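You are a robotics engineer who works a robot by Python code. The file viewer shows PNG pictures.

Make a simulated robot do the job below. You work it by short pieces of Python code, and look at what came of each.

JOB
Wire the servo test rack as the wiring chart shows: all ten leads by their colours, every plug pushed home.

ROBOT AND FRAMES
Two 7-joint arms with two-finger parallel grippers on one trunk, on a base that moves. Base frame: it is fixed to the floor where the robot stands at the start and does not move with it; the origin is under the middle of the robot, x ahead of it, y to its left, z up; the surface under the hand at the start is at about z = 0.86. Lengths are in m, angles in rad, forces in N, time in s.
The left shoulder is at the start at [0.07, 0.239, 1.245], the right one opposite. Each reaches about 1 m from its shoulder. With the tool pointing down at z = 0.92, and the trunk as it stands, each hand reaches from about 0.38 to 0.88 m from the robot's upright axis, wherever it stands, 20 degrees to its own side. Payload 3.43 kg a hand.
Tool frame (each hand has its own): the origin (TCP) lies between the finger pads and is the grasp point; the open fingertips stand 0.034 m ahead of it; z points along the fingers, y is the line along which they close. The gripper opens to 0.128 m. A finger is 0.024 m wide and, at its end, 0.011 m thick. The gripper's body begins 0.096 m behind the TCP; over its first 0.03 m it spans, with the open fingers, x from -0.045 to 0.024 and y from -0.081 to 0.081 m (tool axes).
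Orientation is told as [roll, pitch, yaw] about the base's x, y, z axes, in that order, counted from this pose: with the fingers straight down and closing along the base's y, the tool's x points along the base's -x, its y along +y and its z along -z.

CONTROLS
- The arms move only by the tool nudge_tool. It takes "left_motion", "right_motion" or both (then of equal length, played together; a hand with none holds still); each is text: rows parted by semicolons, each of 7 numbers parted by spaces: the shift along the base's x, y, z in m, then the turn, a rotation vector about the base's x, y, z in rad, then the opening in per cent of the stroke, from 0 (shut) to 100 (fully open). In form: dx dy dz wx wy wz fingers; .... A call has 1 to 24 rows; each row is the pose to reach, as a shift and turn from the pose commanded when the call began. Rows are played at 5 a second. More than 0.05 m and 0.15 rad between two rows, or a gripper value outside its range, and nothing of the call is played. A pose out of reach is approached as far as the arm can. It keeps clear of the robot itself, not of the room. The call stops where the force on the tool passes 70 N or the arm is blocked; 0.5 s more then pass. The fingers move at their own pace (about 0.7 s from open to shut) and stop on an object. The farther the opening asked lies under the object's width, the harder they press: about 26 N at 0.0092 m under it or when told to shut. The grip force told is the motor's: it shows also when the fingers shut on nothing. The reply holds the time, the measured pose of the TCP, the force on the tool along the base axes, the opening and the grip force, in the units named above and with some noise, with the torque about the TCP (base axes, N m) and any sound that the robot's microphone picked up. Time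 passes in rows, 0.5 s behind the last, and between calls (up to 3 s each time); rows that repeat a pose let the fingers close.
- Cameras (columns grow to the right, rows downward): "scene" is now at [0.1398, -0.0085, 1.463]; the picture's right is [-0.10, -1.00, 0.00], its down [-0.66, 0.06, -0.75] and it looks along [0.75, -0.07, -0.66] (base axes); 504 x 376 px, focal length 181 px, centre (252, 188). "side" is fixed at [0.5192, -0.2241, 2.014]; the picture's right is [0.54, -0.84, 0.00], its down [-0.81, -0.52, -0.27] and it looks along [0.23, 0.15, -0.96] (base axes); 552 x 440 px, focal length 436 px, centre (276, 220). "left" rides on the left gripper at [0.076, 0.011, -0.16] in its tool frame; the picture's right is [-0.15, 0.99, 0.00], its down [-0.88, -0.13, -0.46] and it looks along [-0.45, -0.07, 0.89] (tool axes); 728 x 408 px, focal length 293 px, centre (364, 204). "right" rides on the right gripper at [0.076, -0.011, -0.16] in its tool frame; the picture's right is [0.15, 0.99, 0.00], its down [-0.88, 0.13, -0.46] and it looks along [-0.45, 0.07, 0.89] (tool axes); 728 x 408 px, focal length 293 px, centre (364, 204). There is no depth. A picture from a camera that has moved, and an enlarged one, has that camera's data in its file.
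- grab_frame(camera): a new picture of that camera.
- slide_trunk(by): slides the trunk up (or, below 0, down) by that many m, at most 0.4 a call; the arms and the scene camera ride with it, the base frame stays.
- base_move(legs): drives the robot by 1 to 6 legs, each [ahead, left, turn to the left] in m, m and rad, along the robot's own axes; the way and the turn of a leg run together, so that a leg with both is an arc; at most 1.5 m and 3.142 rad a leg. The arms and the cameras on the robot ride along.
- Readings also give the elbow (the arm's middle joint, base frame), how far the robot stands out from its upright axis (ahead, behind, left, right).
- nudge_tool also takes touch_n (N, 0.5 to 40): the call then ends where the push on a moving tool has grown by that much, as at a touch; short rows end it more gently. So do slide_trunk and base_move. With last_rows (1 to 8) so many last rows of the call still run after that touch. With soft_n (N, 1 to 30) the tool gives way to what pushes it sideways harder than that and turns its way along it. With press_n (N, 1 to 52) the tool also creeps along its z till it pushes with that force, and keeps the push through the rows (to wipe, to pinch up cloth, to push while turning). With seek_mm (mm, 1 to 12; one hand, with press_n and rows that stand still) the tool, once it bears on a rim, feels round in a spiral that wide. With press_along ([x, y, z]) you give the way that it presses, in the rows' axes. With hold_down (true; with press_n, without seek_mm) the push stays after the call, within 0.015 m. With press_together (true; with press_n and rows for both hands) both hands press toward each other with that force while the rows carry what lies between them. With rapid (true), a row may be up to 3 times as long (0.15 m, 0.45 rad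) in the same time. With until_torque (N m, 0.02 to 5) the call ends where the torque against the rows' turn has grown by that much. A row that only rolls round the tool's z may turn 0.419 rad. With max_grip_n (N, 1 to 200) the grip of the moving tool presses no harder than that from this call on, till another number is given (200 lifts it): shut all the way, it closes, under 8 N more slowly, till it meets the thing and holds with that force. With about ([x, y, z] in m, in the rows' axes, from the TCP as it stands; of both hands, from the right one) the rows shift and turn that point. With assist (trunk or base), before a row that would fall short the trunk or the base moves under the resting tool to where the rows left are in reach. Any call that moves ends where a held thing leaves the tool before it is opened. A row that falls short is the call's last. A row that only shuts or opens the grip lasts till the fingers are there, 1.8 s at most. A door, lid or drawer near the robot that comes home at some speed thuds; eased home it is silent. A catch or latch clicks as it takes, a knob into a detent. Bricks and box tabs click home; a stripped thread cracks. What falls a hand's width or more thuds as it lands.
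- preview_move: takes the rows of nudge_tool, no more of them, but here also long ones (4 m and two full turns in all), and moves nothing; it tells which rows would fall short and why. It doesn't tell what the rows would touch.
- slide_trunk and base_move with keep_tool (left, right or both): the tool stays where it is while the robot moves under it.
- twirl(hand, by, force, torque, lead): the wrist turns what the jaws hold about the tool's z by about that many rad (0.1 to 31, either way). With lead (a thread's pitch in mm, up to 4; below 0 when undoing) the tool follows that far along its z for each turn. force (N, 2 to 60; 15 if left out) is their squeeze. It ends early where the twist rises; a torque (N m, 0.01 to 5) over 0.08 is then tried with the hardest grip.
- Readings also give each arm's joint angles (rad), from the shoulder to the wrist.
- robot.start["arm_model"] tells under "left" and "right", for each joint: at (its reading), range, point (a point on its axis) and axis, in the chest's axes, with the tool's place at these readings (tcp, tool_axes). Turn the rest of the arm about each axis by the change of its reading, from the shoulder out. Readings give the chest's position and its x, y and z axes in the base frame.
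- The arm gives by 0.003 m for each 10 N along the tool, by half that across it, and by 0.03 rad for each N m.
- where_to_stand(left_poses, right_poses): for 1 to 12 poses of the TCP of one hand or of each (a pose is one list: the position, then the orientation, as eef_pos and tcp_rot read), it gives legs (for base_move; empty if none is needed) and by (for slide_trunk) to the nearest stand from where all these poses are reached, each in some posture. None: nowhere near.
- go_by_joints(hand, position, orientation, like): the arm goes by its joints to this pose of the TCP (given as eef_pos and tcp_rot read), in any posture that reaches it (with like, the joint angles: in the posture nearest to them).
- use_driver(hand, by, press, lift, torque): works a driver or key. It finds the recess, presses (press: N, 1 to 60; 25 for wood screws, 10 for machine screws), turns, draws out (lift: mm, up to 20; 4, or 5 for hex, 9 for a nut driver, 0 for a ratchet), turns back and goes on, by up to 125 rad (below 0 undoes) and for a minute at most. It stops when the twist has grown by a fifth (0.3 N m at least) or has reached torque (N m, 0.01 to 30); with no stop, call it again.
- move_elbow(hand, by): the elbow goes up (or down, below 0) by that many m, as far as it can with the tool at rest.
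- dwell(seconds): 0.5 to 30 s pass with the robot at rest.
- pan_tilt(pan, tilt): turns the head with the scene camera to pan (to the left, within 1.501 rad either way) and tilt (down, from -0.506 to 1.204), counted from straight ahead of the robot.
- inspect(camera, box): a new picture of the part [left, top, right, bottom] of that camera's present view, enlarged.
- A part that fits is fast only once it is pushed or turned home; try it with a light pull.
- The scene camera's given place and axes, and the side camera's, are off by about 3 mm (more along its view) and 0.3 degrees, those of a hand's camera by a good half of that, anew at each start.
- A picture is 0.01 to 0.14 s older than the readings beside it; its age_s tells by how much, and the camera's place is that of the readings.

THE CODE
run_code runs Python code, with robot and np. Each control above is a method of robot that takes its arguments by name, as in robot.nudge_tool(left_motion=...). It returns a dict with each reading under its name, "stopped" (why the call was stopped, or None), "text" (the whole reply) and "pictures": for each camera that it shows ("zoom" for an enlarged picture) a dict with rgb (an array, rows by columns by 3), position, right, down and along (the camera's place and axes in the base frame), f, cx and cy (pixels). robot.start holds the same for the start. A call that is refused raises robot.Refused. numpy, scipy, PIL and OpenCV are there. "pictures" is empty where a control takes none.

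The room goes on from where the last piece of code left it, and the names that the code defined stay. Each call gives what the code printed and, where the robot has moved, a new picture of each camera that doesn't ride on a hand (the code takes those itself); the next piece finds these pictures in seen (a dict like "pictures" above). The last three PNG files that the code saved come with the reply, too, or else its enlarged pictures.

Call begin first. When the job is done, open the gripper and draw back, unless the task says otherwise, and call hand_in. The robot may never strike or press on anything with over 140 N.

Request:
begin()

```text
The code runs in /workdir/runs/start0.
t: 0.0
left_eef_pos: [0.5787, 0.2015, 1.2254]
left_tcp_rot: [0.002, 0.0, 0.0]
left_wrist_force: [0.2, 0.8, -0.5]
left_wrist_torque: [0.01, -0.01, 0.0]
left_gripper_width: 0.1277
left_grasp_force: 0.1
left_joint angles: [1.827, 0.654, -1.34, 1.733, -1.297, 1.909, -1.991]
left_elbow: [0.4134, 0.4751, 1.3426]
right_eef_pos: [0.4513, -0.2626, 1.1614]
right_tcp_rot: [0.0, 0.001, 0.001]
right_wrist_force: [-0.2, 0.5, 0.5]
right_wrist_torque: [-0.01, -0.02, 0.0]
right_gripper_width: 0.1282
right_grasp_force: 0.2
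right_joint angles: [1.52, 0.883, -0.998, 2.22, -1.257, 2.009, -1.745]
right_elbow: [0.3632, -0.5562, 1.2468]
trunk travel left (down, up): [-0.725, 0.215]
robot x, y, heading: [-0.0008, -0.0016, 0.001]
stands out: [0.631, 0.299, 0.553, 0.635]
chest position: [0.0056, -0.0005, 1.2452]
chest axes: [[1.0, 0.0, -0.004], [0.0, 1.0, 0.0003], [0.004, -0.0003, 1.0]]
head pan, tilt: [-0.096, 0.717]
at 0 s; pictures: scene, side
```

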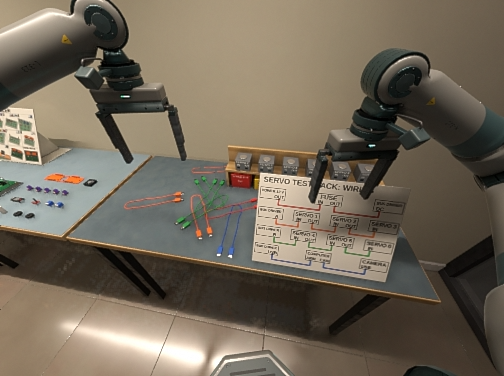

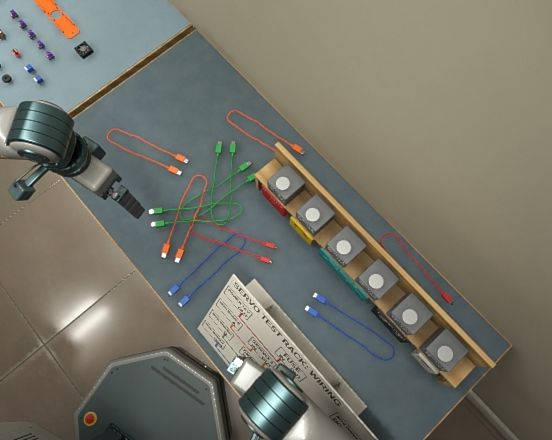

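```python
from PIL import Image
import json
print(robot.start.keys())
print(json.dumps(robot.start["arm_model"], default=str)[:3000])
r=robot.inspect(camera="scene", box=[245,165,415,290])
Image.fromarray(r["pictures"]["zoom"]["rgb"]).save("a.png")
print(r["pictures"]["zoom"]["rgb"].shape)
r=robot.inspect(camera="side", box=[90,90,320,320])
Image.fromarray(r["pictures"]["zoom"]["rgb"]).save("b.png")
r=robot.inspect(camera="side", box=[240,130,520,400])
Image.fromarray(r["pictures"]["zoom"]["rgb"]).save("c.png")
print(r["text"])
```

```text
dict_keys(['stopped', 'text', 't', 'left_eef_pos', 'left_tcp_rot', 'left_wrist_force', 'left_wrist_torque', 'left_gripper_width', 'left_grasp_force', 'left_joint angles', 'left_elbow', 'right_eef_pos', 'right_tcp_rot', 'right_wrist_force', 'right_wrist_torque', 'right_gripper_width', 'right_grasp_force', 'right_joint angles', 'right_elbow', 'trunk travel left (down, up)', 'robot x, y, heading', 'stands out', 'chest position', 'chest axes', 'head pan, tilt', 'pictures', 'arm_model'])
{"left": {"at": [1.82736, 0.65485, -1.34111, 1.73381, -1.2973, 1.90869, -1.99212], "range": [[-1.15192, 2.96706], [-0.40143, 2.56563], [-2.56563, 2.56563], [0.03491, 2.51327], [-2.86234, 2.86234], [-2.00713, 2.00713], [-3.00197, 3.00197]], "point": [[0.065, 0.1637, 0.0006], [0.065, 0.2398, 0.0005], [0.1635, 0.3181, 0.0268], [0.4101, 0.4756, 0.1002], [0.4788, 0.3984, 0.1448], [0.5665, 0.2014, 0.2215], [0.5669, 0.2014, 0.1665]], "axis": [[0.0, -1.0, 0.0003], [-0.2576, 0.0003, 0.9662], [-0.7664, -0.6091, -0.2042], [0.3849, -0.1809, -0.9051], [-0.3832, 0.8608, -0.335], [0.9124, 0.4092, 0.0078], [-0.0087, 0.0002, 1.0]], "slides": [false, false, false, false, false, false, false], "tcp": [0.5685, 0.2013, -0.0145], "tool_axes": [[-1.0, -0.0002, -0.0087], [-0.0002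, 1.0, -0.0002], [0.0087, -0.0002, -1.0]]}, "right": {"at": [1.52105, 0.88366, -0.99798, 2.21919, -1.25699, 2.00887, -1.74533], "range": [[-1.15192, 2.96706], [-0.40143, 2.56563], [-2.56563, 2.56563], [0.03491, 2.51327], [-2.86234, 2.86234], [-2.00713, 2.00713], [-3.00197, 3.00197]], "point": [[0.065, -0.1629, 0.0007], [0.065, -0.239, 0.0007], [0.1464, -0.3384, -0.003], [0.3584, -0.5528, 0.0051], [0.4048, -0.4664, 0.0602], [0.4402, -0.2622, 0.1575], [0.4405, -0.2622, 0.1025]], "axis": [[0.0, -1.0, 0.0003], [-0.0457, -0.0003, -0.999], [0.6337, -0.7731, -0.0288], [-0.3801, -0.3435, 0.8588], [0.1543, 0.8919, 0.4251], [-0.9848, 0.1737, -0.007], [0.007, -0.0003, -1.0]], "slides": [false, false, false, false, false, false, false], "tcp": [0.4418, -0.2623, -0.0785], "tool_axes": [[-1.0, 0.0001, -0.007], [0.0001, 1.0, -0.0003], [0.007, -0.0003, -1.0]]}}
(376, 504, 3)
1.63 times; it has an f, cx and cy of its own
at 0 s; pictures: a.png, b.png, c.png
```

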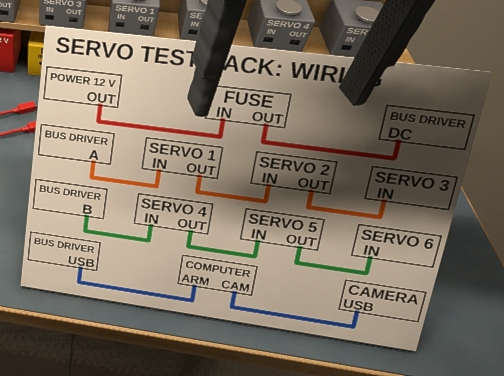

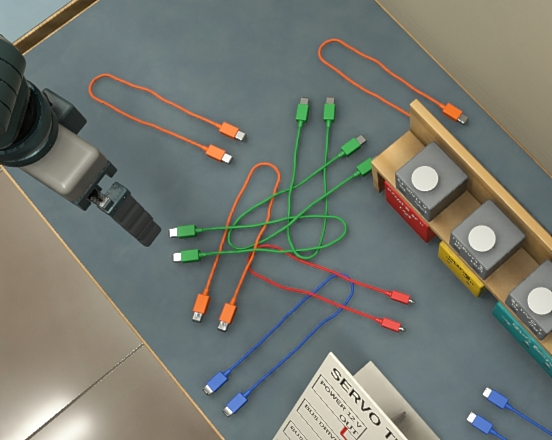

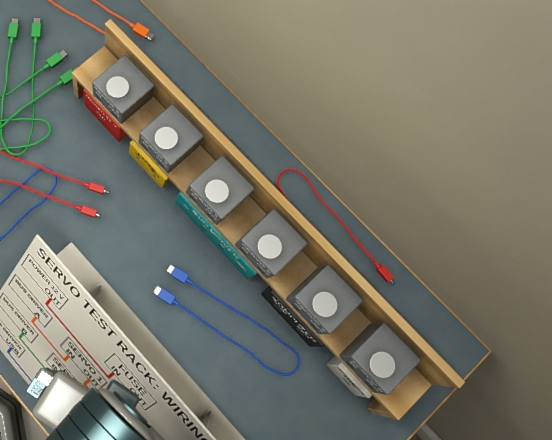

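```python
import cv2
from scipy.spatial.transform import Rotation as Rot
np.set_printoptions(precision=4, suppress=True, linewidth=160)
def ray(p,u,v):
    d=np.array(p["along"])+np.array(p["right"])*(u-p["cx"])/p["f"]+np.array(p["down"])*(v-p["cy"])/p["f"]
    return np.array(p["position"],float), d/np.linalg.norm(d)
def onz(p,u,v,z):
    o,d=ray(p,u,v); return o+d*(z-o[2])/d[2]
def proj(p,X):
    d=np.array(X,float)-np.array(p["position"]); w=d@np.array(p["along"])
    return np.array([p["cx"]+p["f"]*(d@np.array(p["right"]))/w, p["cy"]+p["f"]*(d@np.array(p["down"]))/w])
def tri(obs):
    A=np.zeros((3,3));b=np.zeros(3)
    for p,u,v in obs:
        o,d=ray(p,u,v); M=np.eye(3)-np.outer(d,d); A+=M; b+=M@o
    X=np.linalg.solve(A,b)
    return X,[np.round(proj(p,X)-[u,v],1) for p,u,v in obs]
def grab(c): return robot.grab_frame(camera=c)["pictures"][c]
def zoom(c,box): return robot.inspect(camera=c,box=[int(b) for b in box])["pictures"]["zoom"]
def save(p,name,s=1):
    im=Image.fromarray(p["rgb"] if isinstance(p,dict) else p)
    if s!=1: im=im.resize((int(im.width*s),int(im.height*s)),Image.LANCZOS)
    im.save(name)
S0=robot.start["pictures"]
print({k:v for k,v in S0["side"].items() if k!="rgb"})
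for n,(u,v) in dict(tl=(196,28),tr=(512,344),fl=(70,175),o1=(182,158),o2=(176,172),g=(219,147),b=(173,289),b2=(319,298),rackL=(258,180),rackR=(455,388),red=(447,297),chartL=(198,330)).items():
    print(n,onz(S0["side"],u,v,0.86))
L=grab("left");R=grab("right")
save(L,"a.png");save(R,"b.png")
z=zoom("scene",[170,130,330,250]);save(z,"c.png",1.5)
```

```text
{'position': array([ 0.5192, -0.2241,  2.014 ]), 'right': array([ 0.543 , -0.8397,  0.    ]), 'down': array([-0.8088, -0.5229, -0.2692]), 'along': array([ 0.226 ,  0.1461, -0.9631]), 'f': 435.7, 'cx': 276.0, 'cy': 220.0, 'age_s': 0.082}
tl [1.1788 0.5011 0.86  ]
tr [ 0.841  -0.7319  0.86  ]
fl [0.5843 0.5126 0.86  ]
o1 [0.7986 0.2771 0.86  ]
o2 [0.7547 0.266  0.86  ]
g [0.8844 0.2078 0.86  ]
b [0.4843 0.0763 0.86  ]
b2 [ 0.673  -0.2588  0.86  ]
rackL [0.8609 0.0573 0.86  ]
rackR [ 0.6676 -0.6573  0.86  ]
red [ 0.8574 -0.5391  0.86  ]
chartL [ 0.4348 -0.0401  0.86  ]
at 0 s; pictures: a.png, b.png, c.png
```

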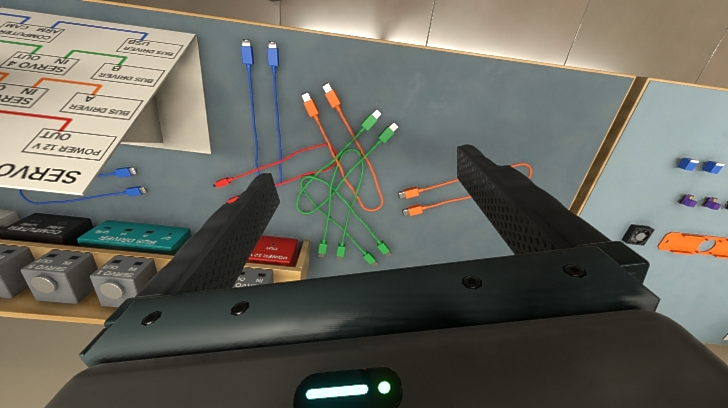

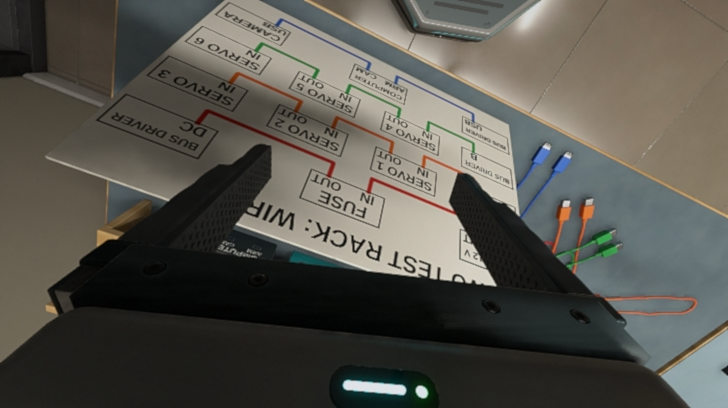

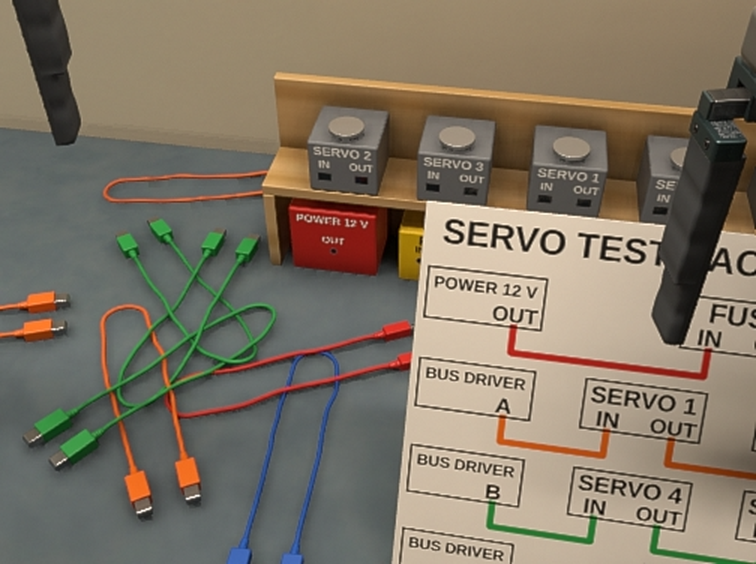

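```python
sc=S0["scene"];sd=S0["side"]
print("chart TL",tri([(sc,260.5,173),(sd,234,274)]))
print("chart BL",tri([(sc,252,261),(sd,198,330)]))
print("chart TL L",tri([(sc,260.5,173),(sd,234,274),(L,82,194)]))
print("chart TR",tri([(sc,411,188),(R,46,157)]))
print("chart BR",onz(sc,387,283,0.86))
print("foot",onz(L,211,153,0.86), onz(sd,254,279,0.86))
print("rack top back left",tri([(sc,228.3,145.5),(sd,278,142)]))
print("shelf front left",tri([(sc,225.6,170),(sd,255,175)]))
print("servo2 disc",tri([(sc,243.3,157),(sd,283,184)]))
print("servo3 disc",tri([(sc,266.6,159),(sd,312,215)]))
print("servo1 disc",tri([(sc,291,161),(sd,343,247)]))
print("table front edge",onz(sc,68,240,0.86),onz(sc,441,301,0.86))
print(robot.start["text"])
```

```text
chart TL (array([ 0.5848, -0.0787,  1.1284]), [array([0.4, 0.1]), array([-0.4, -0.4])])
chart BL (array([ 0.4361, -0.0392,  0.8679]), [array([0.6, 0.2]), array([-0.5, -0.7])])
chart TL L (array([ 0.5836, -0.0785,  1.1277]), [array([0.3, 0.5]), array([-0.8,  0. ]), array([-0.1,  2.3])])
chart TR (array([ 0.4627, -0.4687,  1.1412]), [array([-0.4,  0. ]), array([-1.5, -0.5])])
chart BR [ 0.3284 -0.4553  0.86  ]
foot [ 0.6221 -0.0924  0.86  ] [ 0.622  -0.0882  0.86  ]
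rack top back left (array([0.9119, 0.0262, 1.053 ]), [array([0.5, 0.1]), array([-0.8, -0.7])])
shelf front left (array([0.8364, 0.0466, 0.9684]), [array([0.4, 0.1]), array([-0.5, -0.4])])
servo2 disc (array([ 0.8336, -0.0387,  1.035 ]), [array([0.5, 0.1]), array([-0.7, -0.7])])
servo3 disc (array([ 0.805 , -0.1381,  1.0368]), [array([0.4, 0.1]), array([-0.5, -0.6])])
servo1 disc (array([ 0.778 , -0.2385,  1.038 ]), [array([0.2, 0.1]), array([-0.3, -0.3])])
table front edge [0.5903 0.6513 0.86  ] [ 0.2658 -0.5811  0.86  ]
t: 0.0
left_eef_pos: [0.5787, 0.2015, 1.2254]
left_tcp_rot: [0.002, 0.0, 0.0]
left_wrist_force: [0.2, 0.8, -0.5]
left_wrist_torque: [0.01, -0.01, 0.0]
left_gripper_width: 0.1277
left_grasp_force: 0.1
left_joint angles: [1.827, 0.654, -1.34, 1.733, -1.297, 1.909, -1.991]
left_elbow: [0.4134, 0.4751, 1.3426]
right_eef_pos: [0.4513, -0.2626, 1.1614]
right_tcp_rot: [0.0, 0.001, 0.001]
right_wrist_force: [-0.2, 0.5, 0.5]
right_wrist_torque: [-0.01, -0.02, 0.0]
right_gripper_width: 0.1282
right_grasp_force: 0.2
right_joint angles: [1.52, 0.883, -0.998, 2.22, -1.257, 2.009, -1.745]
right_elbow: [0.3632, -0.5562, 1.2468]
trunk travel left (down, up): [-0.725, 0.215]
robot x, y, heading: [-0.0008, -0.0016, 0.001]
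stands out: [0.631, 0.299, 0.553, 0.635]
chest position: [0.0056, -0.0005, 1.2452]
chest axes: [[1.0, 0.0, -0.004], [0.0, 1.0, 0.0003], [0.004, -0.0003, 1.0]]
head pan, tilt: [-0.096, 0.717]
at 0 s; pictures: none, as the robot has not moved
```

```python
R0=np.diag([-1.,1.,-1.])
ST=dict(robot.start)
def upd(r):
    for k,v in r.items():
        if k!="pictures": ST[k]=v
    return r
def rpy2R(rpy): return Rot.from_euler("xyz",rpy).as_matrix()@R0
def R2rpy(R): return Rot.from_matrix(R@R0.T).as_euler("xyz")
def pose(h,r=None):
    r=r or ST
    return np.array(r[h+"_eef_pos"],float), rpy2R(r[h+"_tcp_rot"])
GR={"left":100.,"right":100.}
TH=np.radians(-15.5)
def setframe(th):
    global TH,U,V,RT
    TH=th;U=np.array([np.cos(th),np.sin(th),0]);V=np.array([-np.sin(th),np.cos(th),0]);RT=np.stack([U,V,[0,0,1.]],1)
setframe(TH)
def W(u,v,z): return RT@np.array([u,v,z],float)
def T(X): return RT.T@np.array(X,float)
def Rtool(yaw_deg,tilt_deg,roll_deg=0):
    # yaw in table frame; tilt>0: fingers point forward
    return RT@Rot.from_euler("z",yaw_deg,degrees=True).as_matrix()@Rot.from_euler("x",roll_deg,degrees=True).as_matrix()@Rot.from_euler("y",-tilt_deg,degrees=True).as_matrix()@R0
def fmt(rows): return "; ".join(" ".join("%.5f"%x for x in r) for r in rows)
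def mkrows(h,P,Rm,g=None,step=0.035,astep=0.11,hold=0):
    p0,Q0=pose(h)
    d=np.array(P)-p0; w=Rot.from_matrix(Rm@Q0.T).as_rotvec() if Rm is not None else np.zeros(3)
    n=max(1,int(np.ceil(max(np.linalg.norm(d)/step,np.linalg.norm(w)/astep))))
    g=GR[h] if g is None else g
    return [list(d*k/n)+list(w*k/n)+[g] for k in list(range(1,n+1))+[n]*hold]
def brief(h,r=None):
    r=r or ST
    p,Q=pose(h,r)
    e=Rot.from_matrix(RT.T@Q@R0.T).as_euler("ZXY",degrees=True)
    print(h,"T",T(p),"yaw/roll/tilt",np.round([e[0],e[1],-e[2]],1),"F",np.round(T(r[h+"_wrist_force"]),1),"w",r[h+"_gripper_width"],"gf",r[h+"_grasp_force"],"elb",np.round(T(r[h+"_elbow"]),3),"q",np.round(r[h+"_joint angles"],2),"stop:",r.get("stopped"))
def extra(r):
    ls=[l for l in r["text"].split("\n") if not any(l.startswith(k) for k in ("t:","left_","right_","trunk travel","robot x","stands out","chest ","head pan"))]
    if ls: print("  |", " / ".join(ls))
def nudge(h,rows,**kw):
    r=upd(robot.nudge_tool(**{h+"_motion":fmt(rows)},**kw)); GR[h]=rows[-1][6]; extra(r); return r
def move(h,P,Rm=None,g=None,step=0.035,astep=0.11,hold=0,quiet=False,**kw):
    for it in range(6):
        rows=mkrows(h,P,Rm,g,step,astep,hold)
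        r=nudge(h,rows[:24],**kw)
        if len(rows)<=24 or r["stopped"]: break
    if not quiet: brief(h)
    err=np.linalg.norm(pose(h)[0]-P)
    if err>0.004 and not kw: print("  !! pos err",err)
    return r
def preview(h,P,Rm=None):
    rows=mkrows(h,P,Rm,step=0.1,astep=0.3)
    r=robot.preview_move(**{h+"_motion":fmt(rows[:24])}); print(r["text"]); return r
def fk(h,r=None,q=None):
    r=r or ST; m=robot.start["arm_model"][h]
    q=np.array(r[h+"_joint angles"]) if q is None else q
    Rm=np.eye(3);t=np.zeros(3);pts=[]
    for i in range(7):
        a=np.array(m["axis"][i]);a=a/np.linalg.norm(a);p=np.array(m["point"][i])
        pts.append(Rm@p+t)
        Ri=Rot.from_rotvec(a*(q[i]-m["at"][i])).as_matrix()
        t=Rm@(p-Ri@p)+t;Rm=Rm@Ri
    pts.append(Rm@np.array(m["tcp"])+t)
    C=np.array(r["chest axes"]).T;c=np.array(r["chest position"])
    return np.array([C@p+c for p in pts]), C@Rm@np.array(m["tool_axes"]).T
print(fk("left"),pose("left"))
r=upd(robot.slide_trunk(by=0.15)); print(r["text"])
```

```text
(array([[0.0706, 0.1632, 1.2456],
       [0.0706, 0.2393, 1.2455],
       [0.1693, 0.3175, 1.2714],
       [0.4163, 0.4748, 1.3439],
       [0.4852, 0.3976, 1.3882],
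       [0.5731, 0.2006, 1.4647],
       [0.5733, 0.2006, 1.4097],
       [0.5741, 0.2004, 1.2287]]), array([[-1.    , -0.0009,  0.0045],
       [-0.0009,  1.    , -0.0007],
       [-0.0045, -0.0007, -1.    ]])) (array([0.5787, 0.2015, 1.2254]), array([[-1.   ,  0.   ,  0.   ],
       [ 0.   ,  1.   ,  0.002],
       [ 0.   ,  0.002, -1.   ]]))
t: 2.5
left_eef_pos: [0.5781, 0.2017, 1.3749]
left_tcp_rot: [0.004, 0.001, 0.0]
left_wrist_force: [-0.4, 0.4, -0.2]
left_wrist_torque: [0.01, -0.01, 0.01]
left_gripper_width: 0.1277
left_grasp_force: 0.0
left_joint angles: [1.829, 0.656, -1.344, 1.735, -1.295, 1.908, -1.991]
left_elbow: [0.4143, 0.4729, 1.4942]
right_eef_pos: [0.4526, -0.264, 1.3108]
right_tcp_rot: [0.0, 0.001, 0.001]
right_wrist_force: [-0.4, -0.4, 0.3]
right_wrist_torque: [0.01, 0.0, -0.01]
right_gripper_width: 0.1282
right_grasp_force: 0.0
right_joint angles: [1.52, 0.885, -0.995, 2.22, -1.255, 2.011, -1.745]
right_elbow: [0.3638, -0.5537, 1.3954]
trunk travel left (down, up): [-0.875, 0.065]
robot x, y, heading: [-0.0008, -0.0016, 0.001]
stands out: [0.631, 0.299, 0.553, 0.636]
chest position: [0.0054, -0.0003, 1.3954]
chest axes: [[1.0, 0.0, -0.0043], [0.0, 1.0, 0.0004], [0.0043, -0.0004, 1.0]]
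head pan, tilt: [-0.096, 0.717]
at 3 s; pictures: scene, side
```

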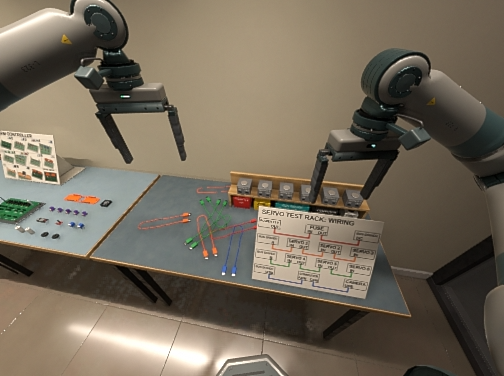

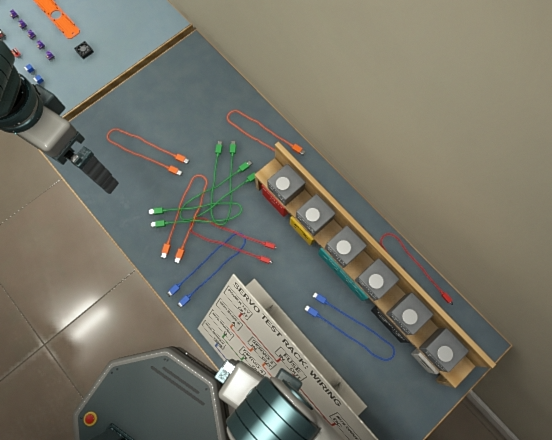

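```python
r=upd(robot.base_move(legs=[[0,0,TH]])); extra(r); print(r["robot x, y, heading"], r["stopped"])
r=upd(robot.pan_tilt(pan=0.0,tilt=0.75))
brief("left");brief("right")
s=grab("scene")
a=proj(s,W(0.79,0.30,1.07));b=proj(s,W(0.79,-0.1,0.85));c=proj(s,W(0.79,-0.48,0.85))
print(a,b,c)
z=zoom("scene",[a[0]-5,a[1]-10,a[0]+80,a[1]+54]);save(z,"a.png",2)
z=zoom("scene",[a[0]+70,a[1]-10,a[0]+155,a[1]+54]);save(z,"b.png",2)
```

```text
[0.0, -0.0032, -0.272] None
left T [0.579  0.2002 1.376 ] yaw/roll/tilt [-0.1 -0.1  0.1] F [-0.7  0.2 -0.5] w 0.1277 gf 0.1 elb [0.412 0.475 1.491] q [ 1.83  0.66 -1.34  1.74 -1.3   1.91 -1.99] stop: None
right T [ 0.4507 -0.2632  1.3125] yaw/roll/tilt [-0.1  0.1 -0.1] F [-0.6 -0.5 -0.2] w 0.1282 gf 0.1 elb [ 0.364 -0.554  1.398] q [ 1.52  0.88 -1.    2.22 -1.25  2.01 -1.74] stop: None
[187.3163 176.8173] [269.8785 207.5328] [338.9178 207.4185]
at 5 s; pictures: scene, side, a.png, b.png
```

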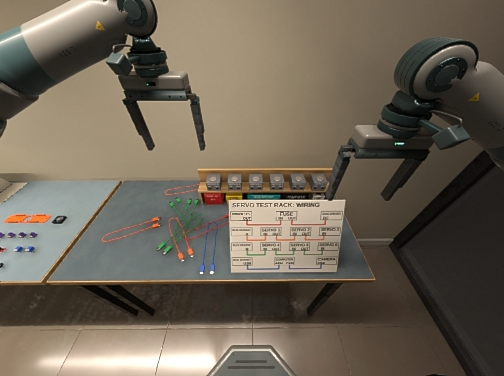

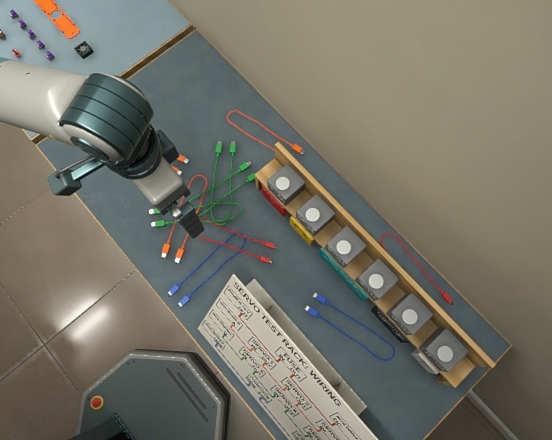

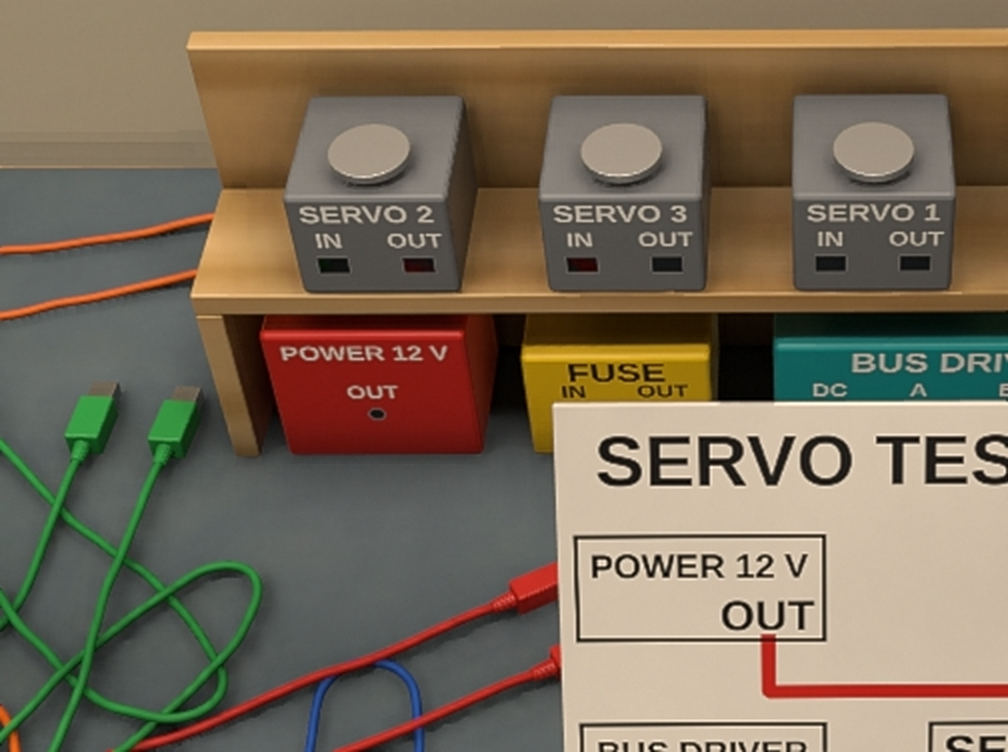

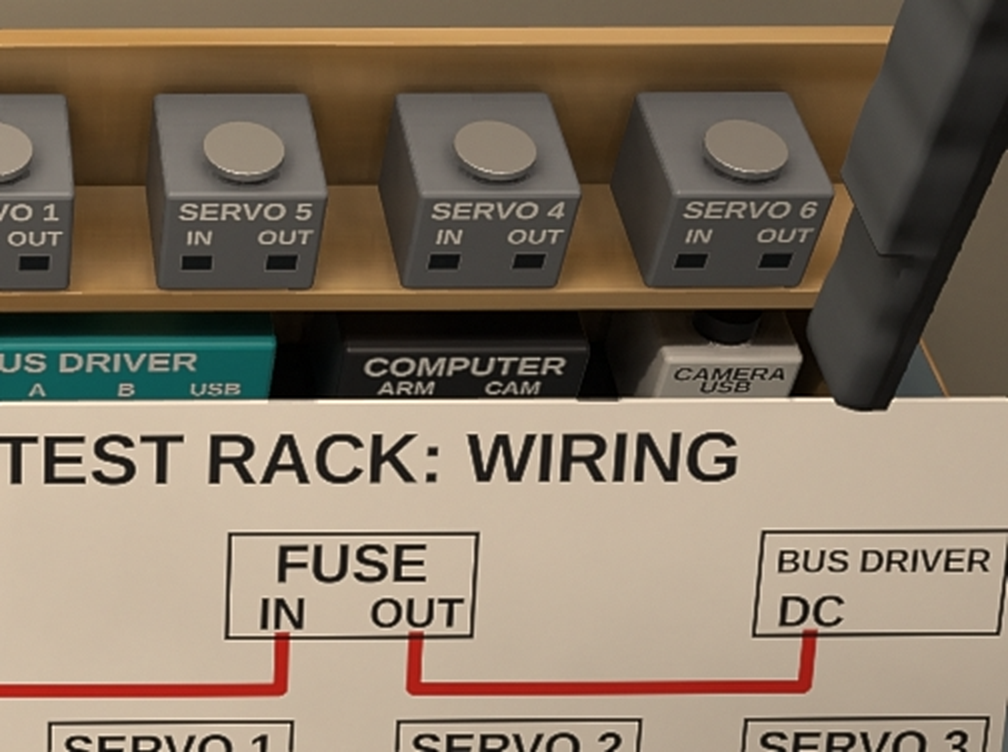

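```python
preview("left",W(0.64,0.40,1.02),Rtool(0,0))
move("left",W(0.64,0.40,1.02),Rtool(0,0))
L=grab("left");save(L,"a.png",1.5)
```

```text
every row is in reach
  | left joints allow a turn about the tool's z of: [0.349, -5.585]
left T [0.6384 0.3994 1.0196] yaw/roll/tilt [-0.1 -0.1  0.1] F [ 0.   0.7 -0.3] w 0.1277 gf 0.1 elb [0.347 0.561 1.336] q [ 1.38  0.93 -1.64  1.53 -1.68  1.34 -2.53] stop: None
at 9 s; pictures: scene, side, a.png
```

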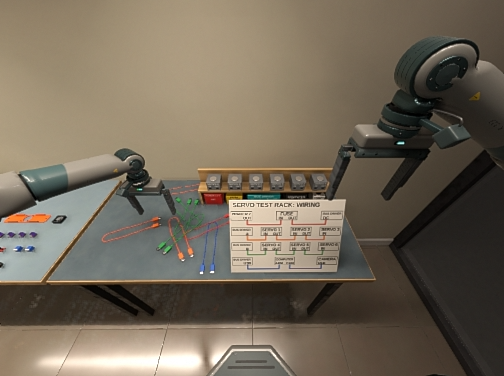

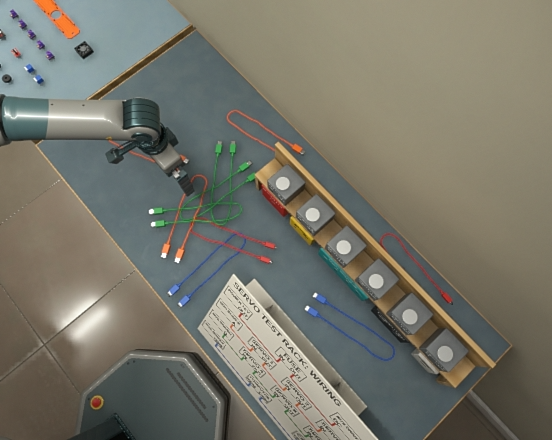

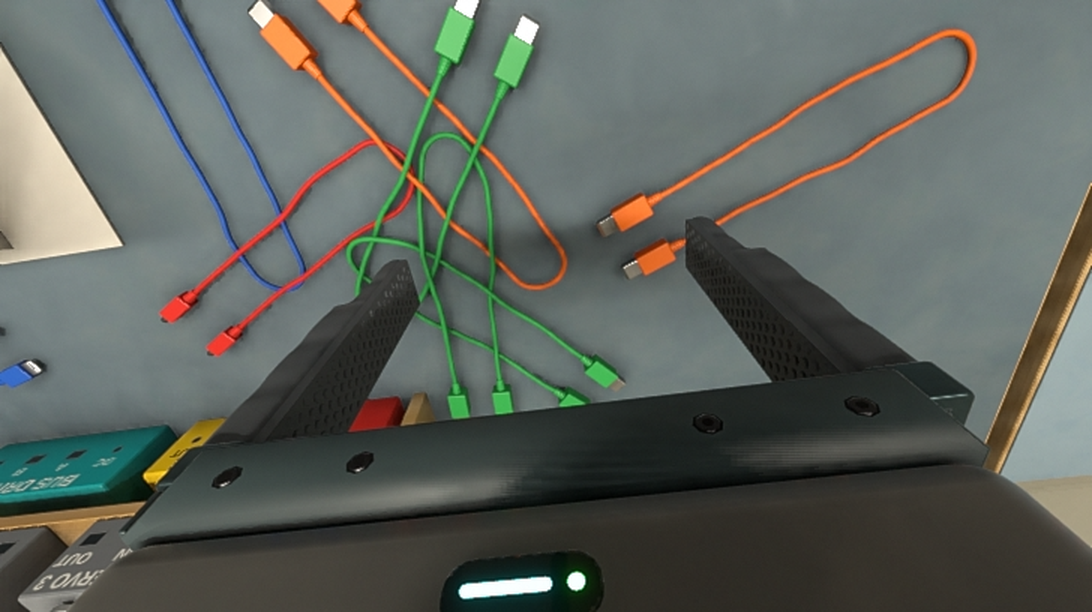

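```python
z=zoom("left",[380,110,500,200]);save(z,"a.png",1.5)
z=zoom("left",[130,60,400,230]);save(z,"b.png",1.8)
z=zoom("left",[150,0,380,80]);save(z,"c.png",1.8)
```

```text
at 9 s; pictures: a.png, b.png, c.png
```

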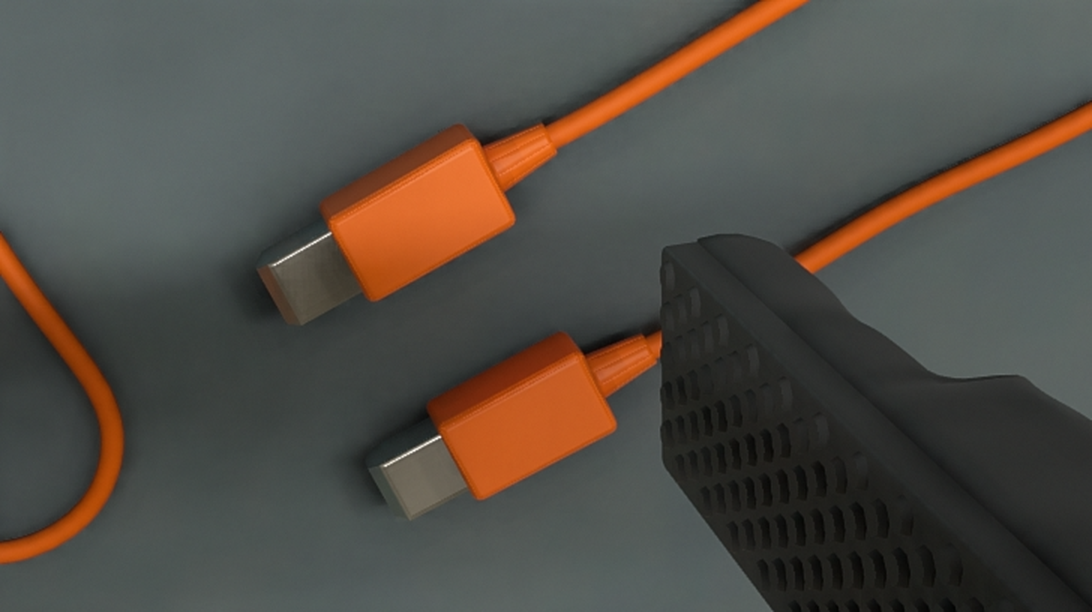

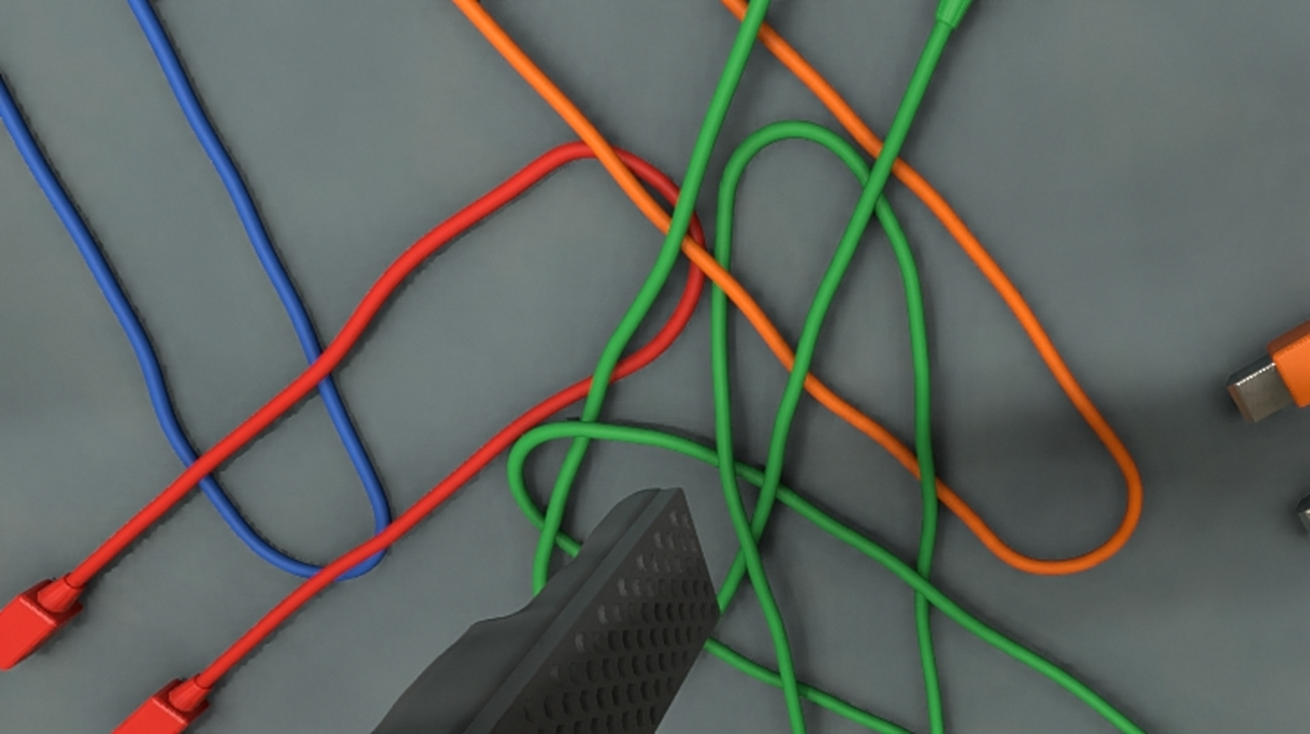

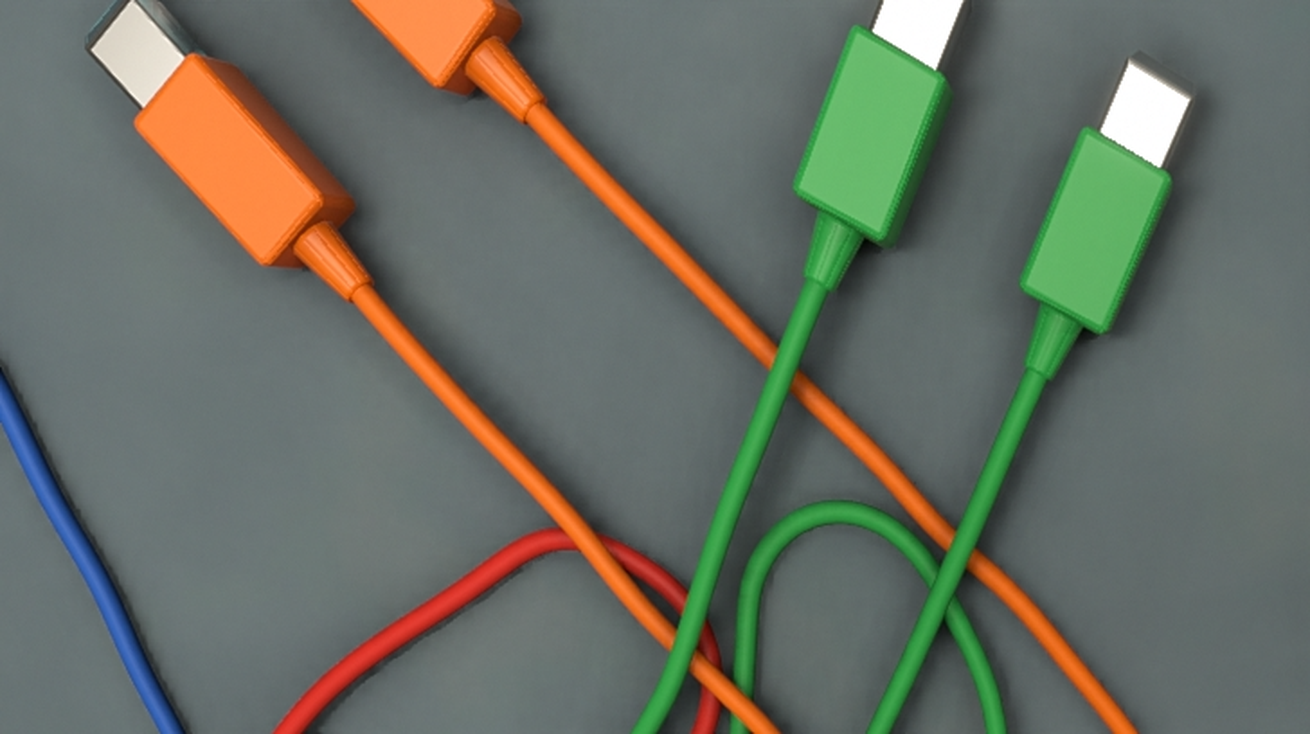

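```python
SV=[]
def snap(h,box=None):
    p=zoom(h,box) if box is not None else grab(h)
    p["tool"]=pose(h); p["hand"]=h
    return p
r=robot.inspect(camera="left",box=[300,150,420,218]); print(r.keys()); print(r["text"])
move("left",W(0.66,0.36,1.14),Rtool(0,20))
move("left",W(0.70,0.22,1.12),Rtool(0,25))
L=snap("left");save(L,"a.png",1.5)
print(T(fk("left")[0].T).T)
```

```text
dict_keys(['stopped', 'text', '6.00 times; it has an f, cx and cy of its own', 'pictures'])
6.00 times; it has an f, cx and cy of its own
  | left joints allow a turn about the tool's z of: [0.698, -5.411]
left T [0.6627 0.3597 1.1409] yaw/roll/tilt [ 0.2  0.4 19.8] F [0.  0.2 0.9] w 0.1277 gf 0.1 elb [0.326 0.589 1.382] q [ 1.51  1.01 -1.57  1.84 -1.88  1.3  -2.27] stop: None
  | left joints allow a turn about the tool's z of: [1.047, -5.76]
left T [0.6984 0.2195 1.1195] yaw/roll/tilt [-0.1 -0.  25.2] F [-0.2 -0.6 -0.1] w 0.1277 gf 0.1 elb [0.405 0.506 1.358] q [ 1.46  0.74 -1.58  1.82 -2.08  1.31 -1.99] stop: None
[[0.0717 0.1634 1.3999]
 [0.0717 0.2395 1.3998]
 [0.1663 0.3259 1.389 ]
 [0.4086 0.5033 1.3606]
 [0.4872 0.4234 1.3501]
 [0.5935 0.2213 1.3351]
 [0.6169 0.2212 1.2854]
 [0.6943 0.2209 1.1217]]
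at 12 s; pictures: scene, side, a.png
```

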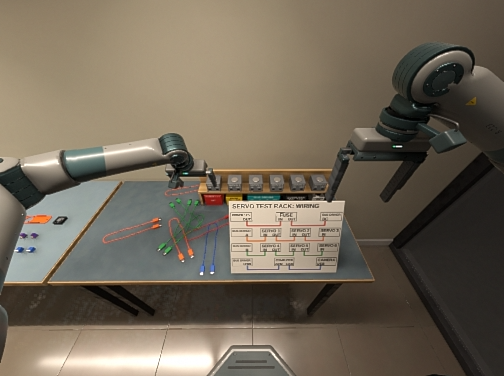

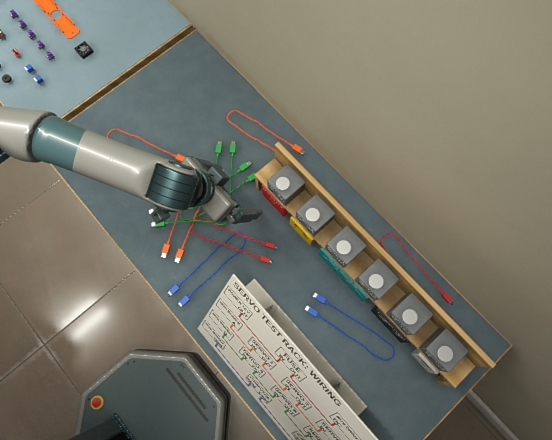

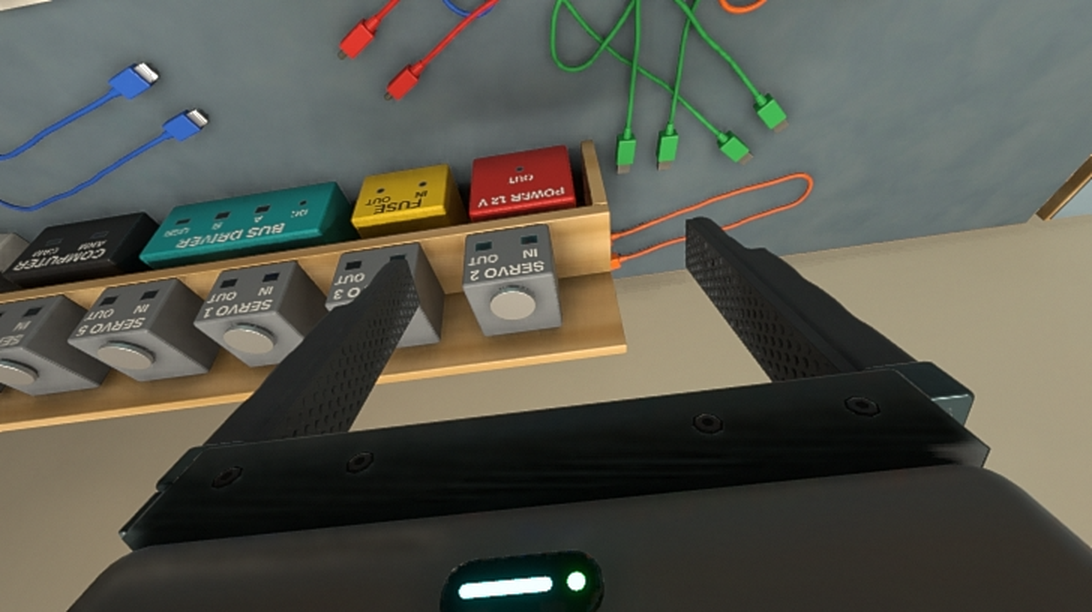

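```python
def onu(p,x,y,u):
    o,d=ray(p,x,y); return T(o+d*(u-o@U)/(d@U))
def zoomat(h,X,w=120):
    # enlarged picture round a world point
    p,Q=pose(h); c=CAM[h]
    pc=dict(position=p+Q@c["t"],right=Q@c["R"][:,0],down=Q@c["R"][:,1],along=Q@c["R"][:,2],f=c["f"],cx=364,cy=204)
    x,y=proj(pc,X); hh=w*408/728
    x=np.clip(x,w/2,728-w/2);y=np.clip(y,hh/2,408-hh/2)
    return snap(h,[round(x-w/2),round(y-hh/2),round(x+w/2),round(y+hh/2)])
CAM={}
for h in ("left","right"):
    ts=[];Rs=[]
    for i in range(3):
        p=grab(h);P,Q=pose(h)
        ts.append(Q.T@(p["position"]-P));Rs.append(Q.T@np.stack([p["right"],p["down"],p["along"]],1))
        print(p["position"],p["along"],p["f"],p["cx"],p["cy"],p["age_s"])
    CAM[h]=dict(t=np.mean(ts,0),R=Rot.from_matrix(Rs).mean().as_matrix(),f=p["f"]);print(h,CAM[h])
print(onu(L,519/1.5,170/1.5,0.79),onu(L,529/1.5,240/1.5,0.79))
for i in range(4):
    r=robot.dwell(seconds=0.5); p=grab("left"); print(r["left_eef_pos"],r["left_tcp_rot"],p["position"],p["along"])
upd(r)
z=zoomat("left",W(0.79,0.19,0.94),160);save(z,"a.png",1.5); print({k:v for k,v in z.items() if k!="rgb"})
```

```text
[0.6022 0.0735 1.2316] [ 0.7385 -0.2755 -0.6154] 292.6 364.0 204.0 0.08
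[0.6022 0.0735 1.2316] [ 0.7385 -0.2755 -0.6154] 292.6 364.0 204.0 0.08
[0.6022 0.0735 1.2316] [ 0.7385 -0.2755 -0.6154] 292.6 364.0 204.0 0.08
left {'t': array([ 0.0769,  0.012 , -0.1601]), 'R': array([[-0.1459, -0.8818, -0.4485],
       [ 0.9893, -0.1296, -0.067 ],
       [ 0.001 , -0.4534,  0.8913]]), 'f': 292.6}
[ 0.2894 -0.3645  1.4712] [ 0.4506 -0.055  -0.891 ] 292.6 364.0 204.0 0.086
[ 0.2894 -0.3645  1.4712] [ 0.4506 -0.055  -0.891 ] 292.6 364.0 204.0 0.086
[ 0.2894 -0.3645  1.4712] [ 0.4506 -0.055  -0.891 ] 292.6 364.0 204.0 0.086
right {'t': array([ 0.0762, -0.0104, -0.1593]), 'R': array([[ 0.1469, -0.8806, -0.4506],
       [ 0.9892,  0.1306,  0.0671],
       [-0.0003, -0.4556,  0.8902]]), 'f': 292.6}
[0.79   0.1973 0.8961] [0.79   0.2029 0.9867]
[0.7315, 0.0244, 1.1188] [-0.002, -0.44, -0.272] [0.6037 0.0718 1.2314] [ 0.7375 -0.2769 -0.616 ]
[0.7313, 0.0247, 1.1188] [-0.002, -0.44, -0.272] [0.6036 0.0721 1.2314] [ 0.7375 -0.2771 -0.6159]
[0.7314, 0.0248, 1.1188] [-0.002, -0.44, -0.272] [0.6036 0.0722 1.2314] [ 0.7375 -0.277  -0.6159]
[0.7314, 0.0248, 1.1188] [-0.002, -0.44, -0.272] [0.6036 0.0722 1.2315] [ 0.7375 -0.2769 -0.6159]
{'position': array([0.6036, 0.0722, 1.2315]), 'right': array([0.3937, 0.9174, 0.059 ]), 'down': array([ 0.5487, -0.2861,  0.7856]), 'along': array([ 0.7375, -0.2769, -0.6159]), 'f': 1326.7, 'cx': 463.7, 'cy': 512.3, 'age_s': 0.088, 'tool': (array([0.7314, 0.0248, 1.1188]), array([[-0.8715,  0.2695,  0.4097],
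       [ 0.2431,  0.963 , -0.1164],
       [-0.4259, -0.0018, -0.9047]])), 'hand': 'left'}
at 14 s; pictures: scene, side, a.png
```

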